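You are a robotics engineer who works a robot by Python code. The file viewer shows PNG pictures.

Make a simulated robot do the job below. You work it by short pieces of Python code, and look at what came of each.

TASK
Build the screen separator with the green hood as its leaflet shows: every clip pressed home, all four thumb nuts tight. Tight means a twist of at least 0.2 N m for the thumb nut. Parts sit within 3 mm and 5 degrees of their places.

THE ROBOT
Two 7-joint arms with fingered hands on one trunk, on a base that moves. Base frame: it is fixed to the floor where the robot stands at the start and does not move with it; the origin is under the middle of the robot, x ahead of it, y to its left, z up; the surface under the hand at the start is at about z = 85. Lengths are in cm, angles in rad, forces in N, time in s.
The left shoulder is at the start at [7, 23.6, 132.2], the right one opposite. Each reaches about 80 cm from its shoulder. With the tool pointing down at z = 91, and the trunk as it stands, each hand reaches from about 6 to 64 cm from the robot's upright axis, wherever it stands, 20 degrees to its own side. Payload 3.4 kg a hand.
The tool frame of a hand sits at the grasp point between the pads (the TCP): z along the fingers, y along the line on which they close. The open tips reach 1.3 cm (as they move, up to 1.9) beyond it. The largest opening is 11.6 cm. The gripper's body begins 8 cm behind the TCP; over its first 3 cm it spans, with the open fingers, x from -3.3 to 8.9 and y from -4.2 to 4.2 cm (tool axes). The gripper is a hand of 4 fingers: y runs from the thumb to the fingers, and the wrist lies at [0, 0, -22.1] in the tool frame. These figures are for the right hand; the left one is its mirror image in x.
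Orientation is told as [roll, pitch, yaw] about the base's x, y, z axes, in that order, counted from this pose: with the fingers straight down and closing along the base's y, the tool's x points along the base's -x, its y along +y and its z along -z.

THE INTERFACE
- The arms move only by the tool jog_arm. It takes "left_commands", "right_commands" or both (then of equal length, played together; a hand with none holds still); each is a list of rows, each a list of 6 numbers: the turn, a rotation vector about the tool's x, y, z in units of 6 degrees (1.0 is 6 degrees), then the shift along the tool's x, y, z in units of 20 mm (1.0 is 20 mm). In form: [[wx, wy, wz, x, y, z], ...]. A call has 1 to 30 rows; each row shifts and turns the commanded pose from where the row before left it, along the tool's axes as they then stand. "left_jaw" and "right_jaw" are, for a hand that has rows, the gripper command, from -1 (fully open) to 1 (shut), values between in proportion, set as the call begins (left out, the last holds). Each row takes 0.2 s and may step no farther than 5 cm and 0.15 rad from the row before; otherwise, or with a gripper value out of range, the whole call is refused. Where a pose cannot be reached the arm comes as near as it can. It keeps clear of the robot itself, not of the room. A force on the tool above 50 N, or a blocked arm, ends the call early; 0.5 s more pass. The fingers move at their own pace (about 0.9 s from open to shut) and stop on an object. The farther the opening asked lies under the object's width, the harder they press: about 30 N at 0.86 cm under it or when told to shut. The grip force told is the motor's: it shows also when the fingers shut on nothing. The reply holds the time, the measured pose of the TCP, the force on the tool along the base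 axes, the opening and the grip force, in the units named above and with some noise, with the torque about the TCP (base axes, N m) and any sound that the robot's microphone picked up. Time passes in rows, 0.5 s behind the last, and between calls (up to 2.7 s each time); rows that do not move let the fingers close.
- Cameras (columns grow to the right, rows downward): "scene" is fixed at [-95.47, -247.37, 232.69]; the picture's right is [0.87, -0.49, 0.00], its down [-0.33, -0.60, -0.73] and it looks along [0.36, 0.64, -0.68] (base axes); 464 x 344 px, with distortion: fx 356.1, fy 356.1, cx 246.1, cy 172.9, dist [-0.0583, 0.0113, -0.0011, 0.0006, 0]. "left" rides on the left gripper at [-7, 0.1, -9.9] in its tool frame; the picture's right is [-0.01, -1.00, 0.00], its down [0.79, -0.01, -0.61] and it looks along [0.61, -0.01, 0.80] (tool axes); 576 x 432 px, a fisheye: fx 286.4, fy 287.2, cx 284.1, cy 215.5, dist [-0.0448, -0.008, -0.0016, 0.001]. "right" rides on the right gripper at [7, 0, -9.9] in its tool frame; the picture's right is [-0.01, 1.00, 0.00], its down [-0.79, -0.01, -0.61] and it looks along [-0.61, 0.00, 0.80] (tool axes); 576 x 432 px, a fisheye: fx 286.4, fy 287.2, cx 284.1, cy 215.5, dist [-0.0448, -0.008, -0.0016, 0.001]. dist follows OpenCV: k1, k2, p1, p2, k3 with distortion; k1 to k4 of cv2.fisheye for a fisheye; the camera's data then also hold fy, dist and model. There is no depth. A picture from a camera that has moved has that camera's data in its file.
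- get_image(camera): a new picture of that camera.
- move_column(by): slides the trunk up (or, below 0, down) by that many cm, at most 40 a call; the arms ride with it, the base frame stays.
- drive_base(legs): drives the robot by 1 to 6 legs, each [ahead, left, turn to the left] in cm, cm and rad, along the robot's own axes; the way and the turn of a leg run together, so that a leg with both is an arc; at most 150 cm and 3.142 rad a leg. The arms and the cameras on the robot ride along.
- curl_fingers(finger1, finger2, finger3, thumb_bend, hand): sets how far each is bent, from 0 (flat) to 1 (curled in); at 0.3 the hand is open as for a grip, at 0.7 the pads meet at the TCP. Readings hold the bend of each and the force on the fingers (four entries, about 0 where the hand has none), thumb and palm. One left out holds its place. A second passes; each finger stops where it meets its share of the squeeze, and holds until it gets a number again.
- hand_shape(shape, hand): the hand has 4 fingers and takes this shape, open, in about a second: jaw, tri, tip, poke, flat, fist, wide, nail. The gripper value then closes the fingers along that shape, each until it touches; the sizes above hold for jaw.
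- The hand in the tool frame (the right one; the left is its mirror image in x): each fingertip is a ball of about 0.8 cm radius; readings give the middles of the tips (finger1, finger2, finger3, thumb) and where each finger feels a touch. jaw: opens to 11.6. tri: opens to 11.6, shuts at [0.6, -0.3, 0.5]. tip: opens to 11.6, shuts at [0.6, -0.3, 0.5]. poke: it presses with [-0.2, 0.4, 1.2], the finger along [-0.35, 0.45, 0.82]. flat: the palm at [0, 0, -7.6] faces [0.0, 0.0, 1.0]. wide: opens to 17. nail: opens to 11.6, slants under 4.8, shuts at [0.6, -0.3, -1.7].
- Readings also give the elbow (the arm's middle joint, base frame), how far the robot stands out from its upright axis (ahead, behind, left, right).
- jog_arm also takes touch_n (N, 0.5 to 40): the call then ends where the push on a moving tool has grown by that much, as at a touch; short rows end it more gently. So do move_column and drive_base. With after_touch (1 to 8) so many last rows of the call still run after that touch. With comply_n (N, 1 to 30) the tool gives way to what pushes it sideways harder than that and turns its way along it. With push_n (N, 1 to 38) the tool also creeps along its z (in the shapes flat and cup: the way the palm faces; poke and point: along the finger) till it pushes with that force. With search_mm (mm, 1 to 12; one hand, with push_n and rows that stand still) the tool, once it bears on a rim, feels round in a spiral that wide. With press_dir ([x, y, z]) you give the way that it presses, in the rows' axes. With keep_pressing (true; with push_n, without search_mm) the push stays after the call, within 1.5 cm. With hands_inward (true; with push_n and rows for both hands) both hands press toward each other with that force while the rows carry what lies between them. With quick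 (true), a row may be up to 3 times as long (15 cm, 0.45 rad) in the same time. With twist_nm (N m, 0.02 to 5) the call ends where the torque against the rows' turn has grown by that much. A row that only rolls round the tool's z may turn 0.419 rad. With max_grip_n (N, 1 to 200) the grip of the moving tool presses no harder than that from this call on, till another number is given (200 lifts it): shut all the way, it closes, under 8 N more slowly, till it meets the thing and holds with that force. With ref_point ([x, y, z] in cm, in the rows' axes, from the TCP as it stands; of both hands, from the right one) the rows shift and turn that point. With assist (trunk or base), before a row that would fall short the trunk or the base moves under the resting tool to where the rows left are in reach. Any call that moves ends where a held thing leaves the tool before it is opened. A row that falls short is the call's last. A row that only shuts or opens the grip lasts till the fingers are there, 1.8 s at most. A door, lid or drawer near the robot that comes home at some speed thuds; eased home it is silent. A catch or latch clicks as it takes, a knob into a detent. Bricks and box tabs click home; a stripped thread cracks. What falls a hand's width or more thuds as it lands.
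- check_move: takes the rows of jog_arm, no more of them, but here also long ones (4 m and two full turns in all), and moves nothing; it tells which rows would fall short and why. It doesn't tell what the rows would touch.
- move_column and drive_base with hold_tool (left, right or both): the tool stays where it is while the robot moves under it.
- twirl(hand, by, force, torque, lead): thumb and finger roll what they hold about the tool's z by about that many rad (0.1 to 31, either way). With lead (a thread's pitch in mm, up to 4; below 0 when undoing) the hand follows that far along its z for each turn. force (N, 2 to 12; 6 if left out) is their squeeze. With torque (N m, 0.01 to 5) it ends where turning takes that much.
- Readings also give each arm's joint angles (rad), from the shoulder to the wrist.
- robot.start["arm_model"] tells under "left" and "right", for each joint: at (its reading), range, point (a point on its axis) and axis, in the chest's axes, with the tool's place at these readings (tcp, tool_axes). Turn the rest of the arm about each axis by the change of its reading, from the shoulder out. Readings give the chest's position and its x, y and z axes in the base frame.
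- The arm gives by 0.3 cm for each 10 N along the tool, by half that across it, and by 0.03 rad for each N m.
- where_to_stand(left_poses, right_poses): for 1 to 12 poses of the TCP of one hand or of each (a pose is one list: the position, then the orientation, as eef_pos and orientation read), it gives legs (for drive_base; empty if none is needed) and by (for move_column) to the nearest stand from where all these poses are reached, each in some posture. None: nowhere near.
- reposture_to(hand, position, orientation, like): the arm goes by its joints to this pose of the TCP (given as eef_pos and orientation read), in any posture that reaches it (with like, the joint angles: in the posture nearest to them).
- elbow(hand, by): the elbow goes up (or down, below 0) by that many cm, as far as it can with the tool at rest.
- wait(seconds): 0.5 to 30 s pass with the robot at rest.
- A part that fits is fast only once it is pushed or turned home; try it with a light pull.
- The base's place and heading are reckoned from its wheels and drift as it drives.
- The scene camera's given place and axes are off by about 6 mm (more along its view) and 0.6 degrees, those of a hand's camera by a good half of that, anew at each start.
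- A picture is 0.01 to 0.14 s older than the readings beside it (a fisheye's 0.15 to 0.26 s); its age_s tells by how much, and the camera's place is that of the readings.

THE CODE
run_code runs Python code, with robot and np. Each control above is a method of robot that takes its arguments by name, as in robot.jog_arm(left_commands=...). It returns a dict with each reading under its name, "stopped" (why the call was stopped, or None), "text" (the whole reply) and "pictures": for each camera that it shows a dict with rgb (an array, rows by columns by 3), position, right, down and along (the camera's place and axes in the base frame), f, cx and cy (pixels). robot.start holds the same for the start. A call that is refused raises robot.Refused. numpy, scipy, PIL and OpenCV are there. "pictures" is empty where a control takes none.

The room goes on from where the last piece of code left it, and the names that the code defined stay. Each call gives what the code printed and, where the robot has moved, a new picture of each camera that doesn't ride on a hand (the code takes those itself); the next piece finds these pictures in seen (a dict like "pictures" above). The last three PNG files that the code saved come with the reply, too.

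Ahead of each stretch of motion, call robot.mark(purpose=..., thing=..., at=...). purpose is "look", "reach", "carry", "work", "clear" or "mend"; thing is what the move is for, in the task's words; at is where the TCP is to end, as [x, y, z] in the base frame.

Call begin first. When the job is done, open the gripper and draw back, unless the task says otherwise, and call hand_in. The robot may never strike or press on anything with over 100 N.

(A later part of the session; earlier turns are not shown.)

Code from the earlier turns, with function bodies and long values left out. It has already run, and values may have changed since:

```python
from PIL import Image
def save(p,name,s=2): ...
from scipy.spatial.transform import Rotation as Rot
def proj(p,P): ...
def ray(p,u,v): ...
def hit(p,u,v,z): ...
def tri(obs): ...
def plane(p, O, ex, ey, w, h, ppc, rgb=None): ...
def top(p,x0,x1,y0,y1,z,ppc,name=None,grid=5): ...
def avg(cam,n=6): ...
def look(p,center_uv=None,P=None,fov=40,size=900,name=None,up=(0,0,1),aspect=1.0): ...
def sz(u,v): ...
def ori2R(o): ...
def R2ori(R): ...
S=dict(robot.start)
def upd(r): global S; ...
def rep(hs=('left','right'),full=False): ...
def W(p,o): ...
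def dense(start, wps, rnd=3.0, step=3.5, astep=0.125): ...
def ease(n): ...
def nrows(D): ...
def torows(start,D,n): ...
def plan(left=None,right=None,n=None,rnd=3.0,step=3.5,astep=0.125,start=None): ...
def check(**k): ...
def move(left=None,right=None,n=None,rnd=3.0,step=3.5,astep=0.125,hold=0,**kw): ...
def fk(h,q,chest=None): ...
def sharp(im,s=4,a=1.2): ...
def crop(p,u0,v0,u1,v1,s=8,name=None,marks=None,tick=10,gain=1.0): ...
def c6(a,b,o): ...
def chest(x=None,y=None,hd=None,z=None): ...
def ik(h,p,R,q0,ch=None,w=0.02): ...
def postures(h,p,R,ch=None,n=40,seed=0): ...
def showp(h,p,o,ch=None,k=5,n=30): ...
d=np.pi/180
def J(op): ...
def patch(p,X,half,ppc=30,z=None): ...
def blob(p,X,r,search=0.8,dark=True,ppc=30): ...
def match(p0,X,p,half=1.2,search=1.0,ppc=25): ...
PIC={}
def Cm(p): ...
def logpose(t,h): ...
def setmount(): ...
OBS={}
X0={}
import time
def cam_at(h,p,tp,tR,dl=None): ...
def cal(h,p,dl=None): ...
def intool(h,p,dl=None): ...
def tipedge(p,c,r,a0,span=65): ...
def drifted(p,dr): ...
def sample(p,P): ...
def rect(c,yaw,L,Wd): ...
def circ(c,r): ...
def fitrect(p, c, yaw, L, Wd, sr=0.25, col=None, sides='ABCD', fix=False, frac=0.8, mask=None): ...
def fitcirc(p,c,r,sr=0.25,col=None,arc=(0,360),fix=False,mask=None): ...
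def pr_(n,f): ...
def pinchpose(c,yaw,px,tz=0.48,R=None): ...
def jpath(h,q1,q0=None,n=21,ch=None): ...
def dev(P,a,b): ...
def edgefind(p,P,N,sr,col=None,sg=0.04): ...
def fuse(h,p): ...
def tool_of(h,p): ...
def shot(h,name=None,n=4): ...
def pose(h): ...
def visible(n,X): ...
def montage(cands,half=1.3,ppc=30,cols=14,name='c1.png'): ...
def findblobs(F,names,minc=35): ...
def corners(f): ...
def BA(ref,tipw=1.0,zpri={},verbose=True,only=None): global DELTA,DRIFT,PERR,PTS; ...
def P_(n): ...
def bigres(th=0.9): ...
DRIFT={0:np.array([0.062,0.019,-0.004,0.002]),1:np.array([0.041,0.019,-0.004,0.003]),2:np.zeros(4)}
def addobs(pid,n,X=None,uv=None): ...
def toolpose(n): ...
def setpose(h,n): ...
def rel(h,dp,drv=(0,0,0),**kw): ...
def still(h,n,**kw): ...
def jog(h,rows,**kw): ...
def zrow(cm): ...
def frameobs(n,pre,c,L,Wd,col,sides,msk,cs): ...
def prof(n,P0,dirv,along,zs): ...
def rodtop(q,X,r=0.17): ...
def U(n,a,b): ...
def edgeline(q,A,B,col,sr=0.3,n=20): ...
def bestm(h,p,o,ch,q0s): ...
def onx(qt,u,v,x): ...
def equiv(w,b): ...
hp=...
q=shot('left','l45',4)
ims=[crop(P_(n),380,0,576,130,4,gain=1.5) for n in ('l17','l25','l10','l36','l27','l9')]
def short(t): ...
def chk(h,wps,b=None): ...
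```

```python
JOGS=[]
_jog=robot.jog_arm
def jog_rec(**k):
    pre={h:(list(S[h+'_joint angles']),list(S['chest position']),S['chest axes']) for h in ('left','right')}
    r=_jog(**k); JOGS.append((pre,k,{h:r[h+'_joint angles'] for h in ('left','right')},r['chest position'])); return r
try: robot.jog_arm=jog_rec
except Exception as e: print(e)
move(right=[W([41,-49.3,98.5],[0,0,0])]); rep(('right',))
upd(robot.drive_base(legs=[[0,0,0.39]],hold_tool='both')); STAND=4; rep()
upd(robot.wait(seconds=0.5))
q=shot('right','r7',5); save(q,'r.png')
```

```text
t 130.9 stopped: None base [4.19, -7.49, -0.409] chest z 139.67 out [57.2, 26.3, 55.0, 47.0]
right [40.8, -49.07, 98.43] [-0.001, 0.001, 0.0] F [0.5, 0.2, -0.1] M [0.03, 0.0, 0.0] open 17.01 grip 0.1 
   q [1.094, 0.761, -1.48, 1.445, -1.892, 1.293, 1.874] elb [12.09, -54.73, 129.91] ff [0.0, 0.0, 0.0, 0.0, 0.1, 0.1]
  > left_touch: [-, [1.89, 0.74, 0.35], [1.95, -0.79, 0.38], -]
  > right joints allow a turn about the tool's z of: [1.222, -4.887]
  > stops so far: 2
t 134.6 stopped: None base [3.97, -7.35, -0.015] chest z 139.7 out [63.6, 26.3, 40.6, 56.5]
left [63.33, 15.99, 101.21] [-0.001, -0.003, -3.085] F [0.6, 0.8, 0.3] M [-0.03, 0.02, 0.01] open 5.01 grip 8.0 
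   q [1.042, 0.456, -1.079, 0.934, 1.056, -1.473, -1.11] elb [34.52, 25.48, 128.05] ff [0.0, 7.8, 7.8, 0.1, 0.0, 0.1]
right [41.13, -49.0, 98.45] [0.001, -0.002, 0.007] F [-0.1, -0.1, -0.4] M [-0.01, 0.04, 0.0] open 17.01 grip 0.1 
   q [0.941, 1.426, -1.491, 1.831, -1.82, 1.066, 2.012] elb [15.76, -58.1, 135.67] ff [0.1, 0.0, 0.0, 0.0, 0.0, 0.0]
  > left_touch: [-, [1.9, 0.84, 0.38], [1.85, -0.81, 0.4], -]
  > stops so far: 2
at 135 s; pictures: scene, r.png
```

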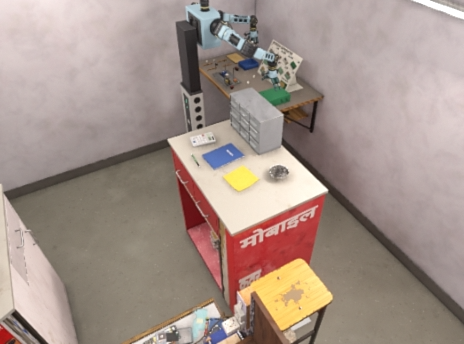

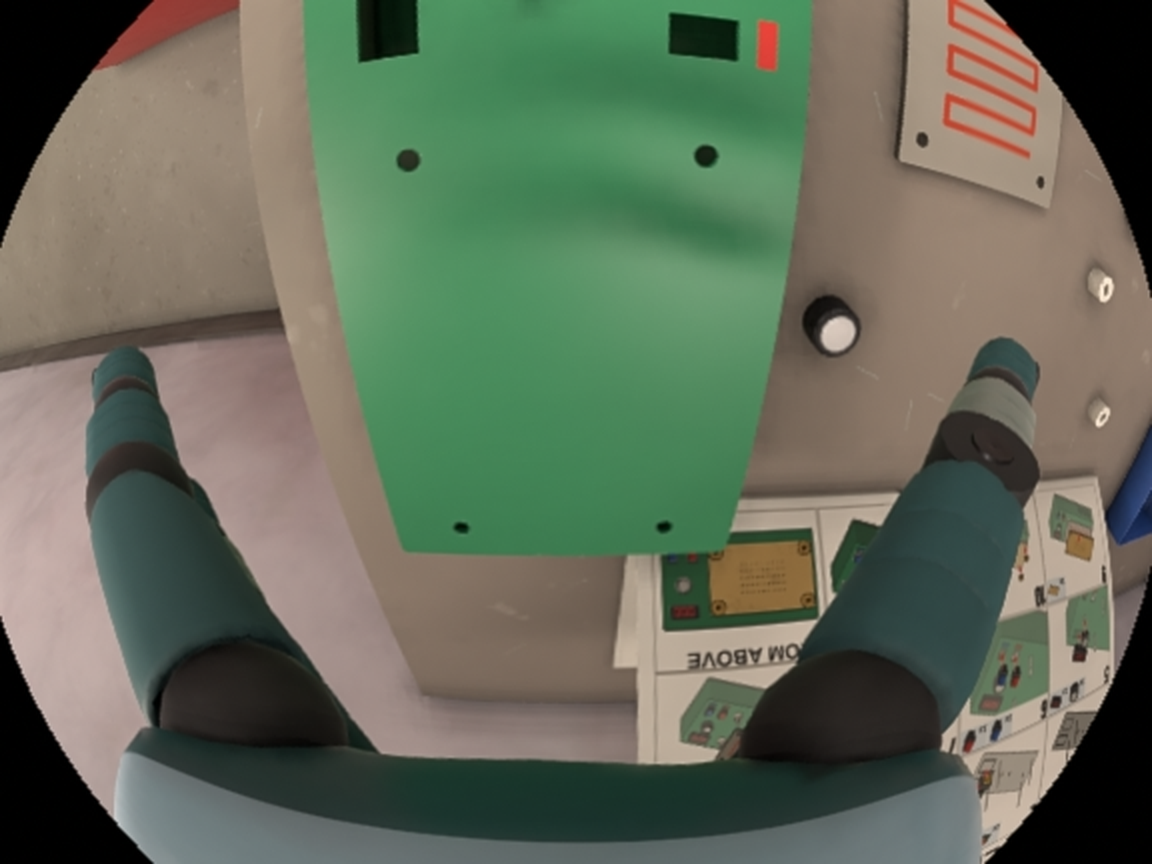

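```python
shot('left','l46',4)
X0['hh4']=np.array([52.45,-53.8,91.0]); PTS['hh4']=X0['hh4']
F={k_:(PTS[k_],.33) for k_ in ('hh1','hh2','hh3','hh4','H1','H2','S1','S2','tpA','tpB','tpC','tpD')}
F['N4']=(np.array([63.9,34.3,85.9]),.27)
DRIFT[3]=np.zeros(4);DRIFT[4]=np.zeros(4)
def findblobs(F,names,minc=25,search=0.8):
    C=[]
    for pid,(X,r) in F.items():
        for n in names:
            if n in OBS.get(pid,{}) or not visible(n,X): continue
            q=P_(n)
            if (q['position']-X)[2]/np.linalg.norm(q['position']-X)<0.42: continue
            Y=blob(q,X,r,search=search)
            if not np.all(np.isfinite(Y)): continue
            ring=sample(q,circ(Y,r*1.8)); c=sample(q,Y[None])[0]
            if ring.mean(1).min()-c.mean()>minc*0.5 and ring.mean()-c.mean()>minc: C.append((pid,n,Y))
    return C
C=findblobs(F,['r4','r5','r6','r7','l41','l44','l45','l46','l36']); montage(C,ppc=36)
print([(a,b,(c-F[a][0]).round(2)[:2].tolist()) for a,b,c in C])
```

```text
[('hh1', 'r6', [0.05, -0.03]), ('hh1', 'r7', [0.18, 0.26]), ('hh2', 'r6', [0.06, -0.01]), ('hh2', 'r7', [0.23, 0.25]), ('hh3', 'r6', [0.02, -0.02]), ('hh3', 'r7', [0.22, 0.38]), ('hh4', 'r4', [-0.04, -0.05]), ('hh4', 'r5', [-0.03, -0.02]), ('hh4', 'r6', [-0.0, -0.05]), ('hh4', 'r7', [0.19, 0.31]), ('H1', 'r6', [0.04, -0.08]), ('H1', 'r7', [0.03, 0.31]), ('H1', 'l36', [0.32, -0.17]), ('H2', 'r6', [0.05, -0.07]), ('H2', 'r7', [0.09, 0.27]), ('H2', 'l36', [0.36, 0.01]), ('S1', 'r6', [0.05, -0.11]), ('S1', 'r7', [0.03, 0.33]), ('S2', 'r6', [0.02, -0.08]), ('S2', 'r7', [-0.02, 0.41]), ('S2', 'l36', [0.13, -0.43]), ('tpA', 'r5', [0.08, -0.07]), ('tpA', 'r6', [-0.11, -0.32]), ('tpA', 'l44', [-0.2, 0.23]), ('tpA', 'l45', [0.06, 0.06]), ('tpA', 'l46', [-0.26, 0.45]), ('tpB', 'r5', [0.08, 0.09]), ('tpB', 'r6',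 [0.04, -0.14]), ('tpB', 'l41', [-0.07, 0.06]), ('tpB', 'l44', [-0.16, 0.07]), ('tpB', 'l45', [0.08, 0.05]), ('tpB', 'l46', [-0.16, 0.4]), ('tpC', 'r6', [0.09, -0.37]), ('tpD', 'r4', [-0.06, -0.03]), ('tpD', 'r5', [0.02, 0.05]), ('tpD', 'r6', [-0.01, -0.19]), ('N4', 'l41', [0.01, 0.03]), ('N4', 'l44', [-0.03, 0.1]), ('N4', 'l45', [0.18, 0.02]), ('N4', 'l46', [-0.11, 0.39])]
at 135 s; pictures: c1.png
```

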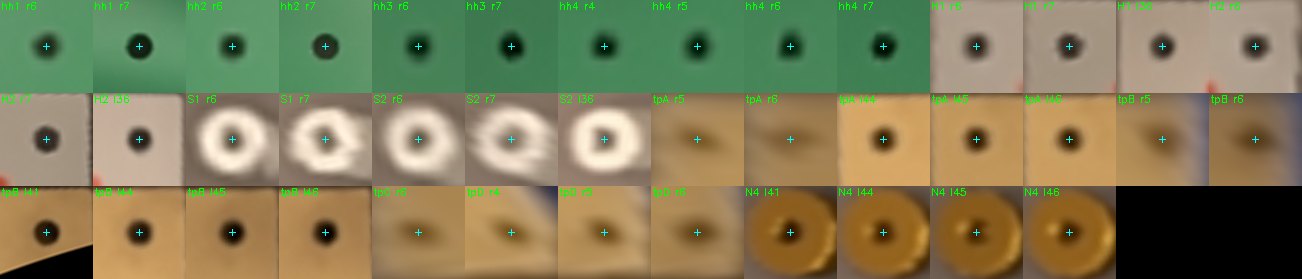

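```python
for pid,n,X in C:
    if pid.startswith('tp') and n[0]=='r': continue
    addobs(pid,n,X)
# rods and frame as seen by the right camera from the last stand
f=fitrect(P_('r6'),[31.45,-10.15,86.22],np.pi/2,5.29,3.88,sr=0.35,col='bright',frac=0.85,mask=lambda e:e[:,1]<-8.5); pr_('wf r6',f)
for c_ in ('BC','BD'): addobs('wf'+c_,'r6',corners(f)[c_])
t0=time.time(); BA(4,only=['hh1','hh2','hh3','hh4','rAt','rAf','rBf','rCf','rDf','rDt','S1','S2','S3','S4','N1','N2','N4','H1','H2','tpA','tpB','tpC','tpD','wfBC','wfBD']); bigres(); print(time.time()-t0)
setpose('right','r7'); q=P_('r7')
fh=fitrect(q,[41.2,-49.1,PTS['hh1'][2]],0,26,15,sides='ACD',col=[-1,1,0],mask=lambda e:e[:,0]>33,frac=0.9,sr=0.4);pr_('hood',fh)
print(pose('right')[0])
```

```text
wf r6 {'c': [31.497, -10.307, 86.22], 'yaw': 89.92, 'L': 5.29, 'W': 3.906, 'err': 0.01}
L [ 0.2489 -0.3279 -0.2368 -0.0034  0.001  -0.0001] [0.0303 0.0198 0.0452 0.0009 0.0011 0.0009]
R [-0.4073  0.2974  0.5447  0.0027 -0.0014  0.0016] [0.0484 0.0305 0.0442 0.0011 0.0015 0.0011] r 0.763
{0: [0.011, 0.051, 0.002, -0.006], 1: [-0.065, 0.117, 0.001, 0.002], 2: [-0.046, 0.217, 0.005, 0.005], 3: [-0.124, 0.22, 0.005, 0.004], 4: [0.0, 0.0, 0.0, 0.0]}
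{'l0': (0.12, [-0.02, -0.02, -0.0]), 'l1': (0.08, [0.05, -0.02, 0.02]), 'l10': (0.12, [0.08, -0.03, 0.04]), 'l14': (0.16, [-0.03, 0.0, 0.04]), 'l15': (0.04, [-0.03, -0.01, -0.01]), 'l17': (0.1, [0.02, -0.01, 0.08]), 'l2': (0.06, [-0.0, 0.05, 0.02]), 'l25': (0.12, [-0.02, 0.03, -0.1]), 'l27': (0.09, [-0.01, 0.01, 0.03]), 'l3': (0.16, [-0.05, 0.05, -0.09]), 'l36': (0.13, [-0.08, 0.01, 0.28]), 'l4': (0.13, [-0.03, -0.07, 0.02]), 'l41': (0.07, [0.05, -0.03, 0.01]), 'l44': (0.18, [0.13, -0.02, -0.09]), 'l45': (0.07, [-0.02, -0.02, -0.0]), 'l46': (0.06, [-0.02, -0.0, -0.01]), 'l5': (0.07, [-0.04, -0.01, 0.03]), 'l6': (0.1, [0.1, 0.08, -0.08]), 'l7': (0.07, [0.08, 0.04, -0.09]), 'l8': (0.09, [-0.01, 0.09, 0.03]), 'l9': (0.22, [-0.01, -0.01, 0.02]), 'r0': (0.17, [0.02, 0.02, -0.07]), 'r1': (0.28, [-0.04, -0.02, -0.03]), 'r2': (0.0, [-0.0, -0.0, -0.0]), 'r3': (0.18, [0.02, -0.02, 0.04]), 'r4': (0.32, [-0.0, 0.01, -0.02]), 'r5': (0.08, [-0.03, -0.04, -0.03]), 'r6': (0.09, [0.02, 0.02, 0.07]), 'r7': (0.07, [0.02, -0.01, -0.04])}
tpA [57.77, 37.76, 85.73]; tpB [58.2, 22.41, 85.66]; tpC [48.99, 37.52, 85.71]; tpD [49.42, 22.17, 85.68]; S1 [40.27, -15.82, 86.18]; S2 [49.91, -9.24, 86.19]; S3 [34.03, 34.98, 86.29]; S4 [27.06, 36.81, 86.11]; N1 [42.27, 29.99, 85.85]; N2 [31.97, 26.99, 85.83]; N4 [63.74, 34.59, 85.99]; H1 [35.67, -24.42, 85.33]; H2 [35.69, -33.23, 85.35]; wfBC [29.52, -12.55, 86.18]; wfBD [33.42, -12.54, 86.15]; rAt [32.41, -4.91, 95.56]; rAf [32.45, -4.9, 85.92]; rCf [32.43, 10.54, 85.84]; rDf [23.57, 10.51, 85.86]; rDt [23.65, 10.43, 95.65]; hh1 [37.21, -44.7, 90.96]; hh2 [37.24, -53.51, 90.97]; hh3 [52.64, -44.68, 90.96]; rBf [23.61, -4.93, 85.96]; hh4 [52.69, -53.51, 90.93]
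rAt r0 [-0.8 -0.5]; pmh2 r1 [ 0.3 -1.1]; hd1 r4 [1. 0.]; hd2 r1 [-1.2  0.3]; hd3 r1 [ 1.  -0.2]; 
53.21670746803284
hood {'c': [41.46, -49.095, 90.962], 'yaw': 0.09, 'L': 26.0, 'W': 15.02, 'err': 0.008}
[ 41.07195166 -48.99900034  98.37858059]
at 135 s; pictures: none, as the robot has not moved
```

```python
qt=intool('right',PIC['r7'][2])
print([onx(qt,*uv,1.9) for uv in ((61,187),(63,198),(70,240),(135,345),(503,183),(502,194),(496,228),(430,345))])
print(S['right_fingertips'])
crop(P_('r7'),30,160,200,380,4,'c1.png',gain=1.6)
k=dict(right=[W([41.35,-49.1,89.0],[0,0,0.1*d])],step=2.5); check(**k)
```

```text
[array([ 1.9 , -9.65, -1.11]), array([ 1.9 , -8.69, -2.04]), array([ 1.9 , -6.34, -4.47]), array([ 1.9 , -2.59, -7.36]), array([ 1.9 ,  9.72, -1.13]), array([ 1.9 ,  8.9 , -2.03]), array([ 1.9 ,  6.98, -4.05]), array([ 1.9 ,  3.04, -7.37])]
[[1.92, 9.47, -1.41], [-1.85, 9.55, -1.52], [-1.94, -9.49, -1.38], [1.91, -9.44, -1.38]]
6 rows: every row is in reach
right fingertips at the last pose, as now bent (base frame): [[39.5, -39.5, 90.5], [43.3, -39.5, 90.5], [43.4, -58.5, 90.5], [39.6, -58.4, 90.5]]
at 135 s; pictures: scene, c1.png
```

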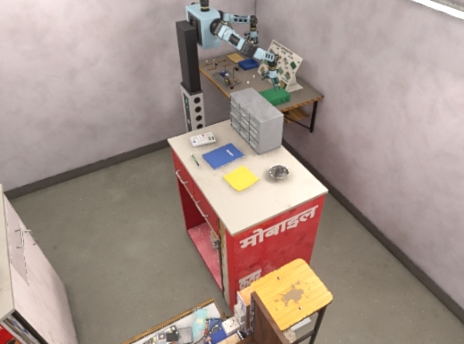

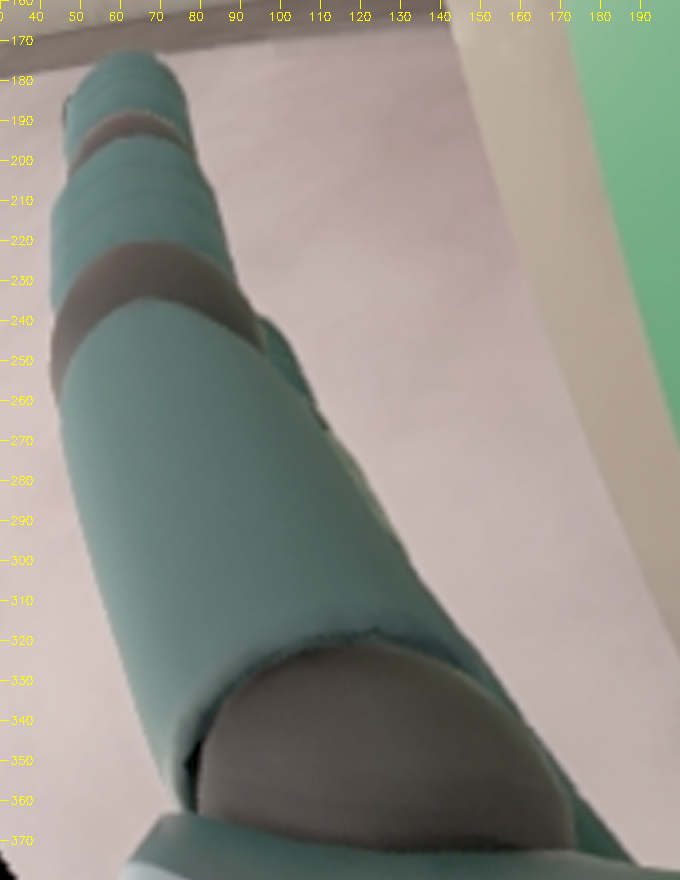

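```python
g=W([41.35,-49.1,90.2],[0,0,0.1*d])
move(right=[g],step=2.4,hold=1); rep(('right',))
jog('right',[zrow(0)]*3,right_jaw=1.0); rep(('right',)); print(S['right_fingertips'],S['right_bend'])
q=shot('right','r8',4); save(q,'r.png')
```

```text
t 136.9 stopped: None base [3.97, -7.36, -0.016] chest z 139.7 out [63.6, 26.3, 40.6, 54.6]
right [41.48, -49.14, 90.26] [0.001, -0.002, 0.007] F [-1.2, 0.3, 0.3] M [0.03, 0.0, -0.03] open 17.01 grip 0.0 
   q [0.824, 1.244, -1.538, 1.588, -1.866, 0.902, 1.988] elb [18.72, -56.37, 131.9] ff [0.0, 0.0, 0.0, 0.1, 0.0, 0.0]
  > left_touch: [-, [1.93, 0.85, 0.37], [1.88, -0.83, 0.48], -]
  > right joints allow a turn about the tool's z of: [1.047, -4.887]
  > stops so far: 2
t 139.4 stopped: stopped in row 3 (right hand): the force on the tool passed its limit at 53 N (the readings are from after the stop); the commanded pose is now the measured one base [3.96, -7.36, -0.016] chest z 139.55 out [63.4, 26.3, 40.5, 54.9]
right [41.66, -49.6, 92.37] [0.028, -0.002, 0.002] F [-0.3, -4.3, 13.3] M [-0.2, -0.04, -0.06] open 4.01 grip 27.0 
   q [0.848, 1.283, -1.511, 1.604, -1.796, 0.937, 1.932] elb [18.15, -56.61, 132.74] ff [3.0, 0.0, 10.9, 0.1, 4.0, 0.0]
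  > left_touch: [-, [1.82, 0.69, 0.32], [1.92, -0.95, 0.34], -]
  > right_touch: [[1.93, 2.41, 1.45], -, [-1.75, -3.08, 1.33], [1.83, -3.32, 1.18]]
  > right joints allow a turn about the tool's z of: [1.047, -4.887]
  > stops so far: 3, the hardest at 53 N
  > stopped in row 3 (right hand): the force on the tool passed its limit at 53 N (the readings are from after the stop); the commanded pose is now the measured one
[[1.85, 2.39, 0.46], [-1.92, 1.23, 0.33], [-1.95, -3.15, 0.57], [1.8, -3.28, 0.49]] [0.59, 0.68, 0.54, 0.54]
at 139 s; hardest force stop 53 N; pictures: scene, r.png
```

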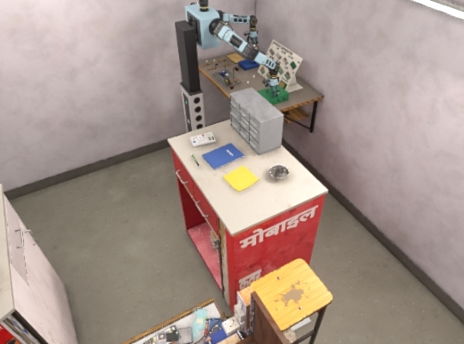

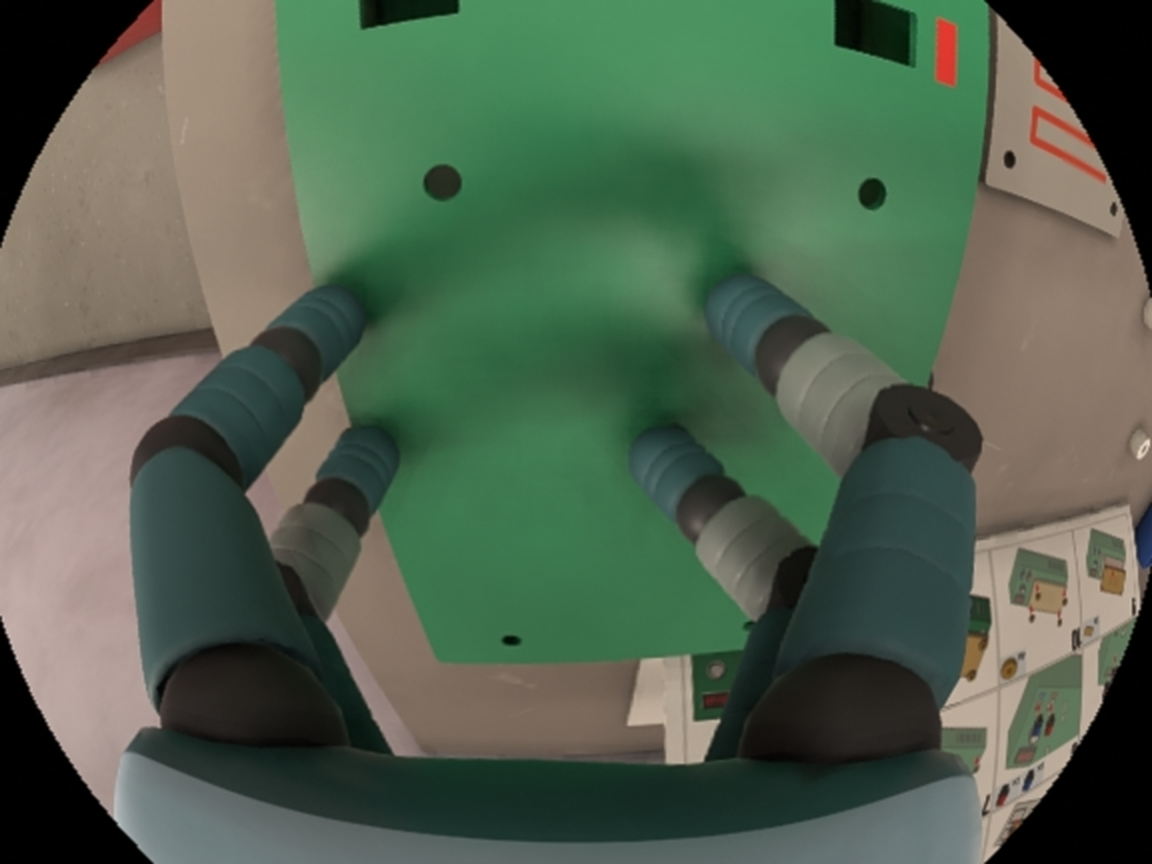

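```python
robot.mark(purpose='mend',thing='green hood: one-hand grip slipped, go to a two-hand hold',at=[41.4,-59,97])
p,R=pose('right')
jog('right',[zrow(-1.6)]); print(S['right_force'])
k=dict(right=[W([41.5,-51,97],[0,0,0.15]),W([41.4,-59,97],[0,0,90*d])],rnd=2)
r=check(**k)
if 'every row' in r['text']:
    move(**k,hold=2,right_jaw=0.06); rep(('right',)); print(S['right_fingertips'])
    q=shot('right','r9',5); save(q,'r.png')
```

```text
[-0.2, -0.3, -0.2]
14 rows: every row is in reach
right fingertips at the last pose, as now bent (base frame): [[40.9, -60.8, 96.6], [40.7, -57.0, 96.6], [42.3, -57.0, 96.5], [42.9, -60.7, 96.5]]
t 144.1 stopped: None base [3.97, -7.36, -0.016] chest z 139.64 out [63.6, 26.3, 40.6, 60.5]
right [41.55, -59.01, 97.11] [0.0, 0.0, 1.571] F [0.7, -0.5, -0.6] M [0.0, -0.04, 0.02] open 7.92 grip 0.2 
   q [0.864, 1.433, -1.426, 1.511, -1.641, 1.011, 0.073] elb [15.33, -57.95, 135.5] ff [0.0, 0.0, 0.0, 0.0, 0.1, 0.0]
  > left_touch: [-, [1.86, 0.8, 0.45], [1.91, -0.78, 0.4], -]
  > right joints allow a turn about the tool's z of: [2.793, -2.967]
  > stops so far: 3, the hardest at 53 N
[[1.87, 4.76, 0.47], [-1.88, 4.75, 0.48], [-1.88, -4.74, 0.5], [1.88, -4.82, 0.4]]
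at 144 s; pictures: scene, r.png
```

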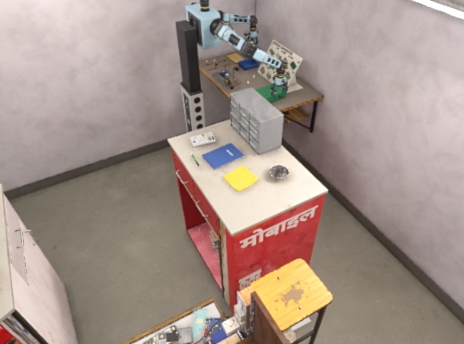

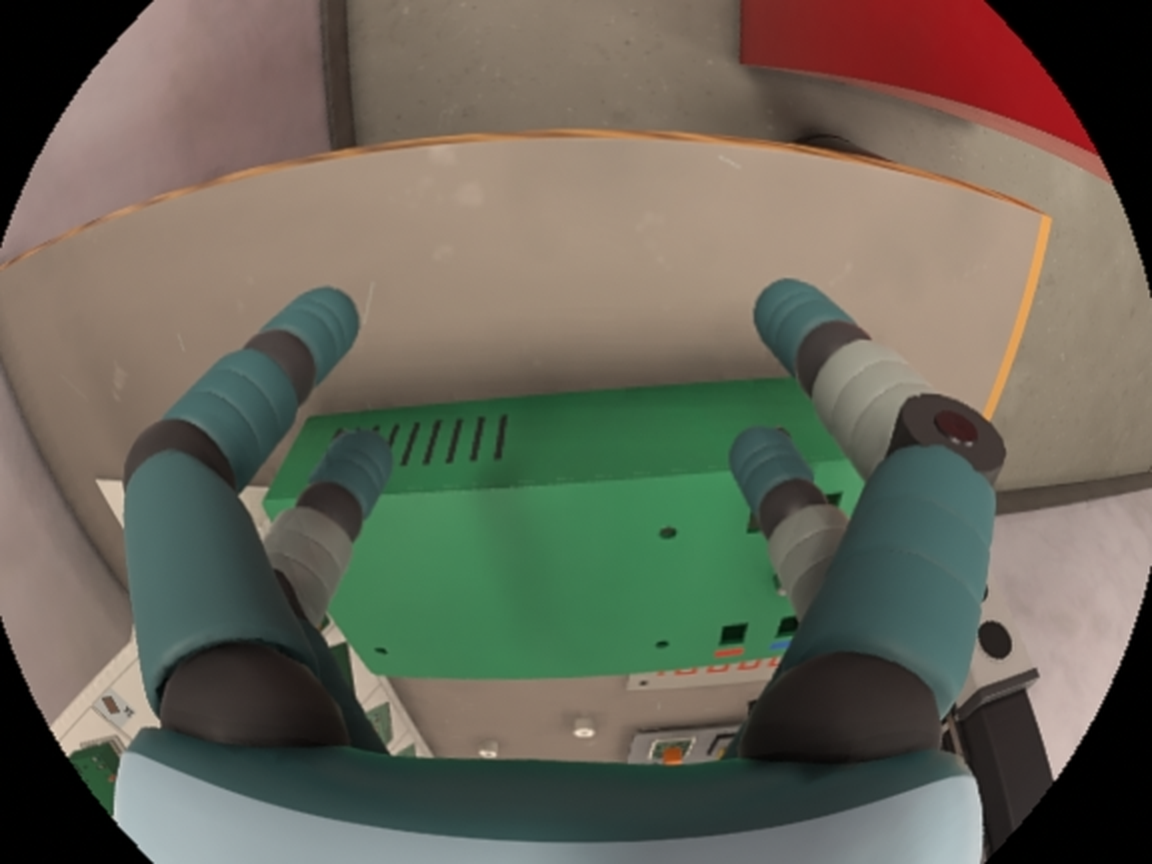

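```python
q=P_('r9'); ZH=90.96
HM={'hh1':(-4.2,4.41),'hh2':(-4.2,-4.41),'hh3':(11.22,4.41),'hh4':(11.22,-4.41)}
def fit2(model,pts):
    A=np.array(model);B=np.array(pts)[:,:2];a=A-A.mean(0);b=B-B.mean(0)
    th=np.arctan2((a[:,0]*b[:,1]-a[:,1]*b[:,0]).sum(),(a*b).sum()); Rm=np.array([[np.cos(th),-np.sin(th)],[np.sin(th),np.cos(th)]])
    c=B.mean(0)-Rm@A.mean(0); return c,th,(A@Rm.T+c-B).round(2)
pts={k_:blob(q,hit(q,*uv,ZH),.33,search=0.3) for k_,uv in (('hh2',(334,266.5)),('hh1',(331,322)),('hh3',(190.3,325.3)))}
hc,hth,e=fit2([HM[k_] for k_ in pts],list(pts.values())); print(hc,hth/d,e)
print('floor thing',[hit(q,410,68,z).round(0) for z in (0,15,30,45)],[hit(q,440,79,z).round(0) for z in (0,15,30,45)],'desk',hit(q,371,32,0).round(0))
def hands(c,th,z,gap=10.2):
    Rz=Rot.from_euler('z',th).as_matrix(); c=np.array([c[0],c[1],z])
    return W(c+Rz@[0,gap,0],[0,0,th-np.pi/2]),W(c+Rz@[0,-gap,0],[0,0,th+np.pi/2])
print(hands(hc,hth,90.3))
def eq2(w,b):
    p,R=equiv(w,b[:3]); return (p+[0,0,S['chest position'][2]-b[3]],R)
def chk2(seq):
    Ls=[eq2(l,b) for (l,r),b in seq];Rs=[eq2(r,b) for (l,r),b in seq]
    rows={'left':[],'right':[]}
    for h,ws in (('left',Ls),('right',Rs)):
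        p,R=pose(h)
        for p1,R1 in ws:
            rows[h].append([float(x) for x in np.r_[Rot.from_matrix(R.T@R1).as_rotvec()/np.radians(6),R.T@(p1-p)/2]]); p,R=p1,R1
    return robot.check_move(left_commands=rows['left'],right_commands=rows['right'])['text'].split('\nleft fing')[0]
for hd,z0 in ((-0.45,132),(-0.35,126)):
    b0=[4,-7.35,hd,z0]; b1=[4,-7.35,hd,143]; b2=[4,-7.35,0,143]
    cur=(equiv(pose('left'),[4,-7.35,0]),None)
    seq=[((W([50,-5,102],[0,0,-120*d]),hands(hc,hth,97)[1]),b0),(hands(hc,hth,97),b0),(hands(hc,hth,90.3),b0),(hands(hc,hth,101.8),b1),(hands((36,-32),35*d,101.8),b1),(hands((28.5,-11.4),65*d,101.8),b1),(hands((28,-0.8),90*d,101.8),b2),(hands((28,-0.8),90*d,91.3),b2)]
    print(hd,chk2(seq))
```

```text
[ 41.16603238 -43.74446128] 4.9100118715004255 [[ 0.02 -0.01]
 [ 0.01  0.02]
 [-0.03 -0.01]]
floor thing [array([ -7., -55.,   0.]), array([ -1., -57.,  15.]), array([  6., -58.,  30.]), array([ 13., -60.,  45.])] [array([-22., -53.,   0.]), array([-13., -55.,  15.]), array([ -4., -57.,  30.]), array([  5., -58.,  45.])] desk [ 10. -68.   0.]
((array([ 40.29300395, -33.58189165,  90.3       ]), array([[-0.08559102,  0.99633036,  0.        ],
       [ 0.99633036,  0.08559102,  0.        ],
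       [ 0.        ,  0.        , -1.        ]])), (array([ 42.03906082, -53.9070309 ,  90.3       ]), array([[ 0.08559102, -0.99633036,  0.        ],
       [-0.99633036, -0.08559102,  0.        ],
       [ 0.        ,  0.        , -1.        ]])))
-0.45 left hand would fall short: row 6, 7 (row 6: the arm would meet the robot's body; short by 1.1 cm and 0.035 rad; another posture of the arm reaches the last pose; with assist the robot looks for a place from which the rows are in reach)
-0.35 left hand would fall short: row 6, 7 (row 6: the arm would meet the robot's body; short by 0.4 cm and 0.017 rad; another posture of the arm reaches the last pose; with assist the robot looks for a place from which the rows are in reach)
at 144 s; pictures: scene
```

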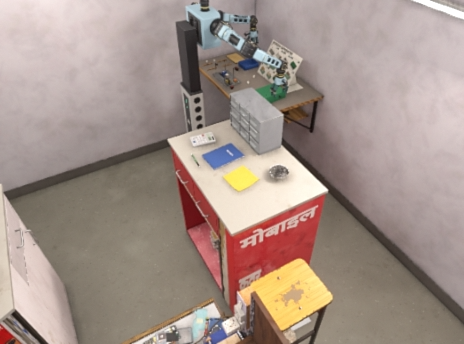

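```python
def seqfor(b0,b2,zc=101.3):
    b1=b0[:3]+[b2[3]]
    fin=hands((28,-0.8),90*d,zc)
    seq=[((W([50,-5,102],[0,0,-120*d]),hands(hc,hth,97)[1]),b0),(hands(hc,hth,97),b0),(hands(hc,hth,90.0),b0),(hands(hc,hth,zc),b1)]
    # straight in the body frame
    c0=equiv((np.r_[hc,0],np.eye(3)),b0[:3])[0]; c1=equiv((np.array([28,-0.8,0]),np.eye(3)),b2[:3])[0]
    t0_=hth-b0[2]; t1_=90*d-b2[2]; me=S['robot x, y, heading']+[b2[3]]
    for t in (0.25,0.5,0.75,1): seq.append((hands(c0+(c1-c0)*t,t0_+(t1_-t0_)*t+me[2],zc),me))
    seq.append((hands((28,-0.8),90*d,91),b2)); return seq
for b0,b2 in [([4,-7.35,-0.25,131],[4,-7.35,0.0,143]),([4,-7.35,-0.25,131],[4,-7.35,0.15,143]),([4,-7.35,-0.25,131],[2,-3.5,0,143]),([4,-7.35,-0.25,131],[0,-2,0,143]),([4,-7.35,-0.25,131],[4,-7.35,-0.25,143]),([1,-3,-0.45,128],[1,-3,-0.2,143])]:
    print(b0,b2,chk2(seqfor(b0,b2)))
```

```text
[4, -7.35, -0.25, 131] [4, -7.35, 0.0, 143] left hand would fall short: row 3, 4 (row 3: the arm would meet the robot's body; short by 2.4 cm and 0.0 rad; another posture of the arm reaches the last pose; with assist the robot looks for a place from which the rows are in reach)
[4, -7.35, -0.25, 131] [4, -7.35, 0.15, 143] left hand would fall short: row 3, 4 (row 3: the arm would meet the robot's body; short by 2.4 cm and 0.0 rad; another posture of the arm reaches the last pose; with assist the robot looks for a place from which the rows are in reach)
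[4, -7.35, -0.25, 131] [2, -3.5, 0, 143] left hand would fall short: row 3, 4 (row 3: the arm would meet the robot's body; short by 2.4 cm and 0.0 rad; another posture of the arm reaches the last pose; with assist the robot looks for a place from which the rows are in reach)
[4, -7.35, -0.25, 131] [0, -2, 0, 143] left hand would fall short: row 3, 4 (row 3: the arm would meet the robot's body; short by 2.4 cm and 0.0 rad; another posture of the arm reaches the last pose; with assist the robot looks for a place from which the rows are in reach)
[4, -7.35, -0.25, 131] [4, -7.35, -0.25, 143] left hand would fall short: row 3, 4 (row 3: the arm would meet the robot's body; short by 2.4 cm and 0.0 rad; another posture of the arm reaches the last pose; with assist the robot looks for a place from which the rows are in reach)
right hand would fall short: row 9 (row 9: the arm would meet the robot's body; short by 2.1 cm and 0.0 rad; the last pose is in reach with the trunk moved by -5.0 cm; with assist the robot looks for a place from which the rows are in reach)
[1, -3, -0.45, 128] [1, -3, -0.2, 143] every row is in reach
at 144 s; pictures: scene
```

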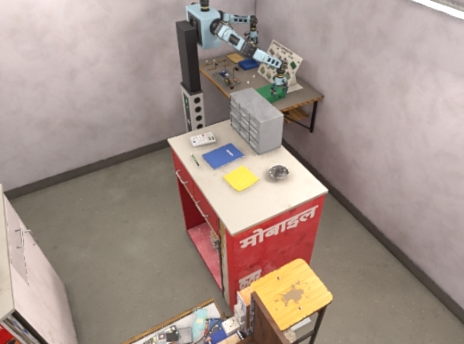

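```python
rep(['left','right'])
print(S.keys())
```

```text
t 144.1 stopped: None base [3.97, -7.36, -0.016] chest z 139.64 out [63.6, 26.3, 40.6, 60.5]
left [63.19, 15.89, 101.06] [-0.001, -0.004, -3.082] F [-0.1, -0.2, -0.3] M [0.02, 0.01, 0.01] open 5.01 grip 7.9 
   q [1.04, 0.456, -1.079, 0.935, 1.054, -1.473, -1.11] elb [34.41, 25.54, 127.71] ff [0.0, 7.8, 7.8, 0.0, 0.1, 0.1]
right [41.55, -59.01, 97.11] [0.0, 0.0, 1.571] F [0.7, -0.5, -0.6] M [0.0, -0.04, 0.02] open 7.92 grip 0.2 
   q [0.864, 1.433, -1.426, 1.511, -1.641, 1.011, 0.073] elb [15.33, -57.95, 135.5] ff [0.0, 0.0, 0.0, 0.0, 0.1, 0.0]
  > left_touch: [-, [1.86, 0.8, 0.45], [1.91, -0.78, 0.4], -]
  > right joints allow a turn about the tool's z of: [2.793, -2.967]
  > stops so far: 3, the hardest at 53 N
dict_keys(['stopped', 'text', 'time', 'left_eef_pos', 'left_orientation', 'left_force', 'left_moment', 'left_opening', 'left_gripper_force', 'left_shape', 'left_bend', 'left_finger forces', 'left_fingertips', 'left_joint angles', 'left_elbow', 'right_eef_pos', 'right_orientation', 'right_force', 'right_moment', 'right_opening', 'right_gripper_force', 'right_shape', 'right_bend', 'right_finger forces', 'right_fingertips', 'right_joint angles', 'right_elbow', 'trunk travel left (down, up)', 'robot x, y, heading', 'stands out', 'chest position', 'chest axes', 'pictures', 'arm_model', 'stops so far', 'stopped in leg 1', "left joints allow a turn about the tool's z of", "right joints allow a turn about the tool's z of", 'cut short', 'left hand out of reach, approached as far as the arm can', 'left_mean force', 'left_touch', 'right_mean force', 'heard', 'right_touch', 'stopped in row 3 (right hand)', 'stopped in row 1 (right hand)'])
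at 144 s; pictures: none, as the robot has not moved
```

```python
qs=robot.get_image(camera='scene')
print(qs.keys())
```

```text
dict_keys(['stopped', 'text', 'taken', 'pictures'])
at 144 s; pictures: none, as the robot has not moved
```

```python
qs=robot.get_image(camera='scene')['pictures']['scene']; save(qs,'s.png',2)
ql=shot('left','l47'); qr=shot('right','r10'); save(ql,'l.png',2); save(qr,'r.png',2)
```

```text
at 144 s; pictures: s.png, l.png, r.png
```

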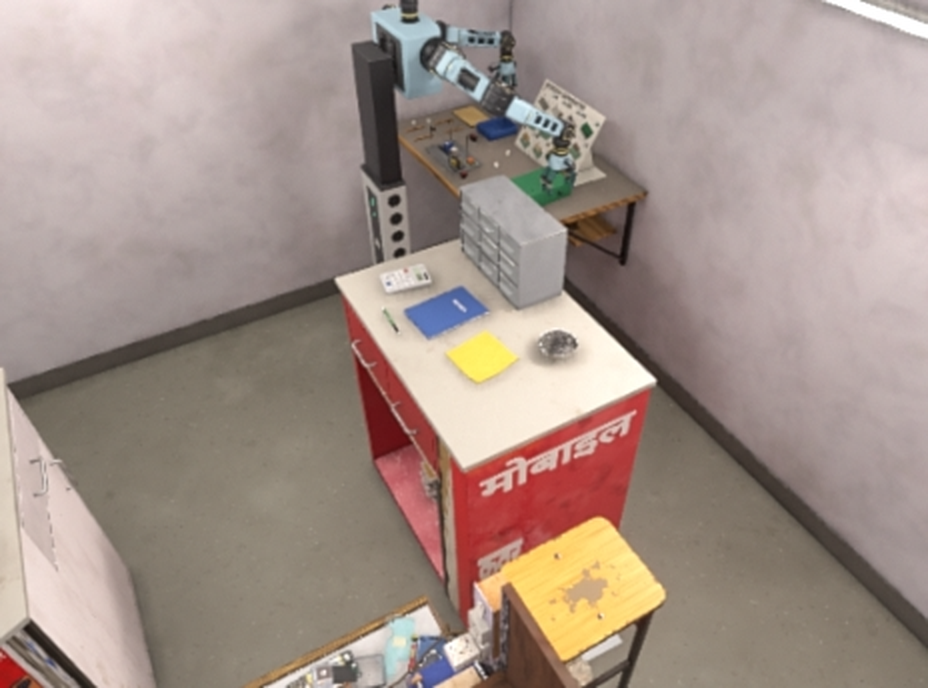

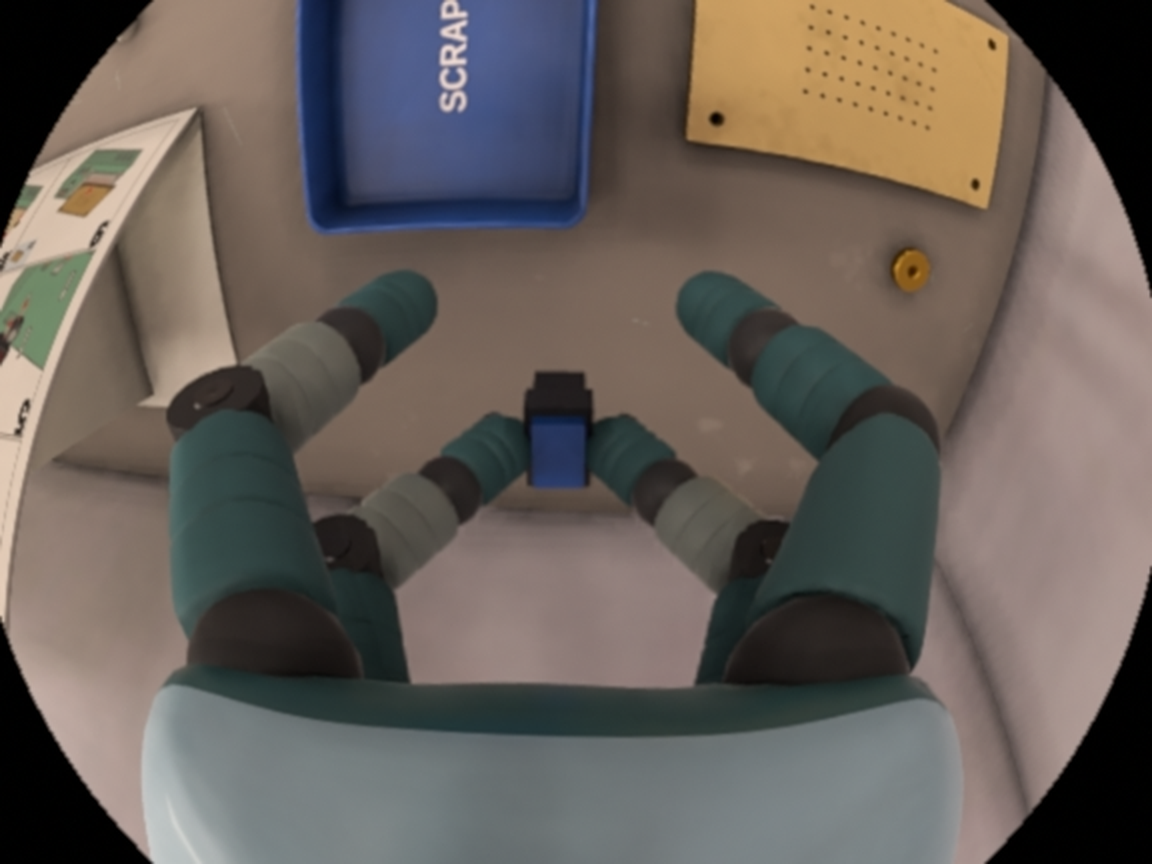

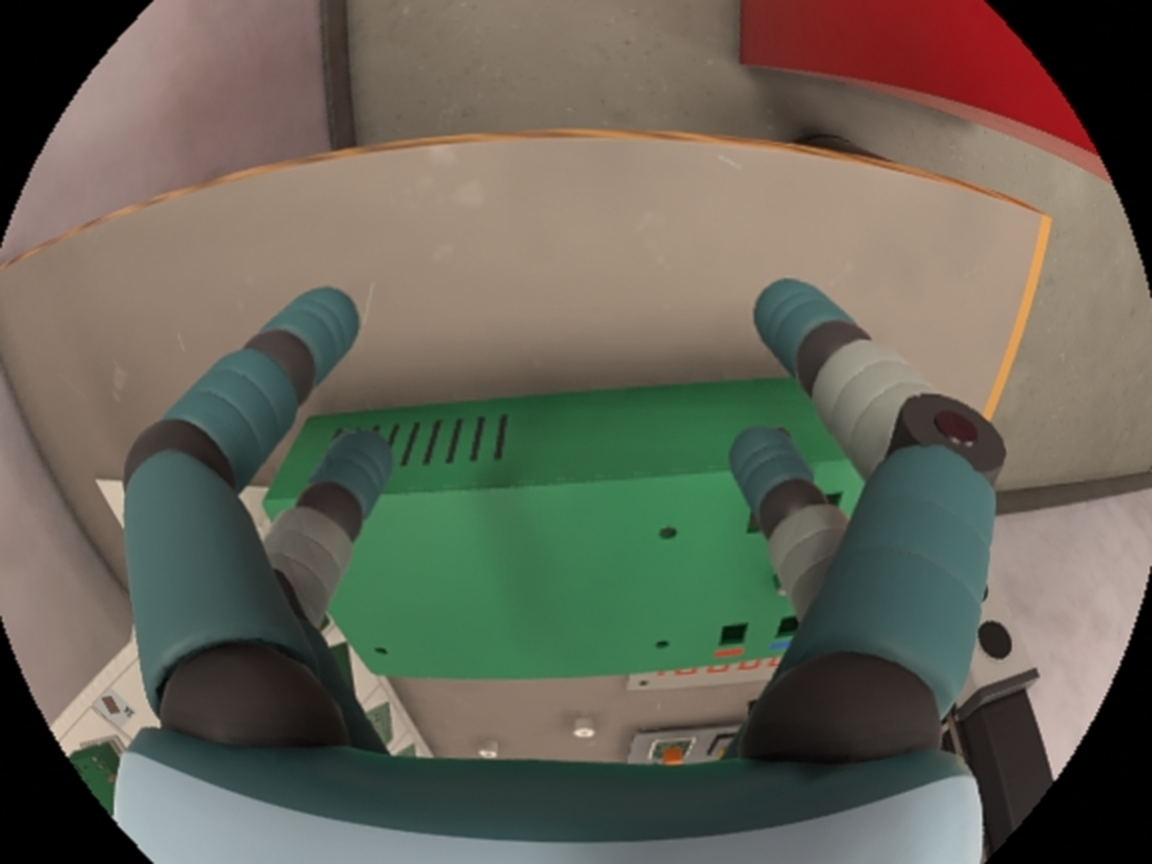

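```python
print(S['right_fingertips'],S['left_fingertips'],S['trunk travel left (down, up)'],S['chest position'])
for b0,b2,zc in [([4,-7.35,-0.45,132.6],[4,-7.35,0,143.2],101.3),([4,-7.35,-0.45,132.6],[4,-7.35,0.15,143.2],102.3),([4,-7.35,-0.45,131],[4,-7.35,0.25,143.2],102.8),([4,-7.35,-0.5,132.6],[4,-7.35,0.2,143.2],102.5),([4,-7.35,-0.4,130],[4,-7.35,0.2,143.2],102.5)]:
    print(b0,b2,zc,chk2(seqfor(b0,b2,zc)),'\n')
```

```text
[[1.87, 4.76, 0.47], [-1.88, 4.75, 0.48], [-1.88, -4.74, 0.5], [1.88, -4.82, 0.4]] [[-1.9, 3.29, 0.55], [1.92, 1.32, 0.43], [1.85, -1.41, 0.48], [-1.93, -3.19, 0.44]] [-90.3, 3.7] [4.4, -7.5, 139.64]
[4, -7.35, -0.45, 132.6] [4, -7.35, 0, 143.2] 101.3 every row is in reach 

[4, -7.35, -0.45, 132.6] [4, -7.35, 0.15, 143.2] 102.3 left hand would fall short: row 8 (row 8: the arm would meet the robot's body; short by 0.6 cm and 0.017 rad; another posture of the arm reaches the last pose; with assist the robot looks for a place from which the rows are in reach) 

[4, -7.35, -0.45, 131] [4, -7.35, 0.25, 143.2] 102.8 left hand would fall short: row 8 (row 8: the arm would meet the robot's body; short by 0.9 cm and 0.017 rad; another posture of the arm reaches the last pose; with assist the robot looks for a place from which the rows are in reach) 

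[4, -7.35, -0.5, 132.6] [4, -7.35, 0.2, 143.2] 102.5 left hand would fall short: row 8 (row 8: the arm would meet the robot's body; short by 0.7 cm and 0.017 rad; another posture of the arm reaches the last pose; with assist the robot looks for a place from which the rows are in reach) 

[4, -7.35, -0.4, 130] [4, -7.35, 0.2, 143.2] 102.5 left hand would fall short: row 8 (row 8: the arm would meet the robot's body; short by 0.8 cm and 0.017 rad; another posture of the arm reaches the last pose; with assist the robot looks for a place from which the rows are in reach) 

(**given)
(**k)
at 144 s; pictures: scene
```

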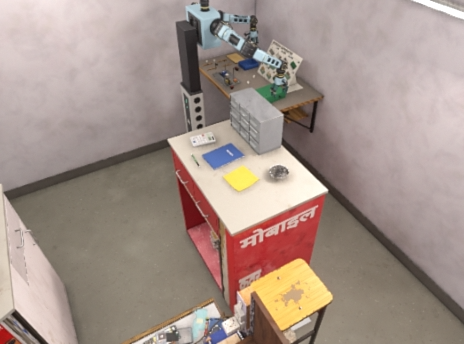

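```python
def seqfor2(b0,b2,zc,cf):
    b1=b0[:3]+[b2[3]]; z1=90.1+b2[3]-b0[3]
    seq=[((W([50,-5,102],[0,0,-120*d]),hands(hc,hth,97)[1]),b0),(hands(hc,hth,97),b0),(hands(hc,hth,90.1),b0),(hands(hc,hth,z1),b1)]
    c0=equiv((np.r_[hc,0],np.eye(3)),b0[:3])[0]; c1=equiv((np.array([cf[0],cf[1],0]),np.eye(3)),b2[:3])[0]
    t0_=hth-b0[2]; t1_=90*d-b2[2]; me=S['robot x, y, heading']+[b2[3]]
    for t in (0.25,0.5,0.75,1): seq.append((hands(c0+(c1-c0)*t,t0_+(t1_-t0_)*t+me[2],z1+(zc-z1)*min(1,2*t)),me))
    seq.append((hands((28,-0.8),90*d,98.5),b2)); seq.append((hands((28,-0.8),90*d,91),b2)); return seq
for b2,zc,cf in [([4,-7.35,0,143.2],102.2,(29.5,-0.8)),([4,-7.35,0.1,143.2],102.2,(29.5,-0.8)),([4,-7.35,0.1,143.2],102.6,(29.5,-0.8)),([4,-7.35,0.0,143.2],102.0,(29.5,-1.0))]:
    print(b2,zc,cf,chk2(seqfor2([4,-7.35,-0.45,132.6],b2,zc,cf)),'\n')
# semantics of ref_point
pl,Rl=pose('left'); pr,Rr=pose('right'); mid=(pl+pr)/2
def rigid_rows(h,mid,dp,dth,n):
    p,R=pose(h); rows=[]; c=mid.copy()
    for i in range(n):
        Rz=Rot.from_euler('z',dth/n).as_matrix(); c1=c+np.array(dp)/n; p1=c1+Rz@(p-c); R1=Rz@R
        rows.append([float(x) for x in np.r_[Rot.from_matrix(R.T@R1).as_rotvec()/np.radians(6),R.T@(p1-p)/2]]); p,R,c=p1,R1,c1
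    return rows
def ref_rows(h,dp,dth,n):
    p,R=pose(h); rows=[]
    for i in range(n):
        Rz=Rot.from_euler('z',dth/n).as_matrix(); R1=Rz@R
        rows.append([float(x) for x in np.r_[Rot.from_matrix(R.T@R1).as_rotvec()/np.radians(6),R.T@(np.array(dp)/n)/2]]); R=R1
    return rows
a=robot.check_move(left_commands=rigid_rows('left',mid,[25,0,0],-0.3,5),right_commands=rigid_rows('right',mid,[25,0,0],-0.3,5))['text'].split('\nleft fing')[0]; print(a)
try:
    b=robot.check_move(left_commands=ref_rows('left',[25,0,0],-0.3,5),right_commands=ref_rows('right',[25,0,0],-0.3,5),ref_point=[float(x) for x in Rr.T@(mid-pr)])['text'].split('\nleft fing')[0]; print(b)
except Exception as e: print(e)
```

```text
[4, -7.35, 0, 143.2] 102.2 (29.5, -0.8) every row is in reach 

[4, -7.35, 0.1, 143.2] 102.2 (29.5, -0.8) every row is in reach 

[4, -7.35, 0.1, 143.2] 102.6 (29.5, -0.8) every row is in reach 

[4, -7.35, 0.0, 143.2] 102.0 (29.5, -1.0) every row is in reach 

left hand would fall short: row 1, 2, 3, 4, 5 (row 1: the arm is stretched; short by 3.3 cm and 0.035 rad; no clear posture reaches the last pose from here; it does with the base 45.0 cm ahead and 0.0 to the left; with assist the robot looks for a place from which the rows are in reach)
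left hand would fall short: row 1, 2, 3, 4, 5 (row 1: the arm is stretched; short by 3.3 cm and 0.035 rad; no clear posture reaches the last pose from here; it does with the base 45.0 cm ahead and 0.0 to the left; with assist the robot looks for a place from which the rows are in reach)
at 144 s; pictures: scene
```

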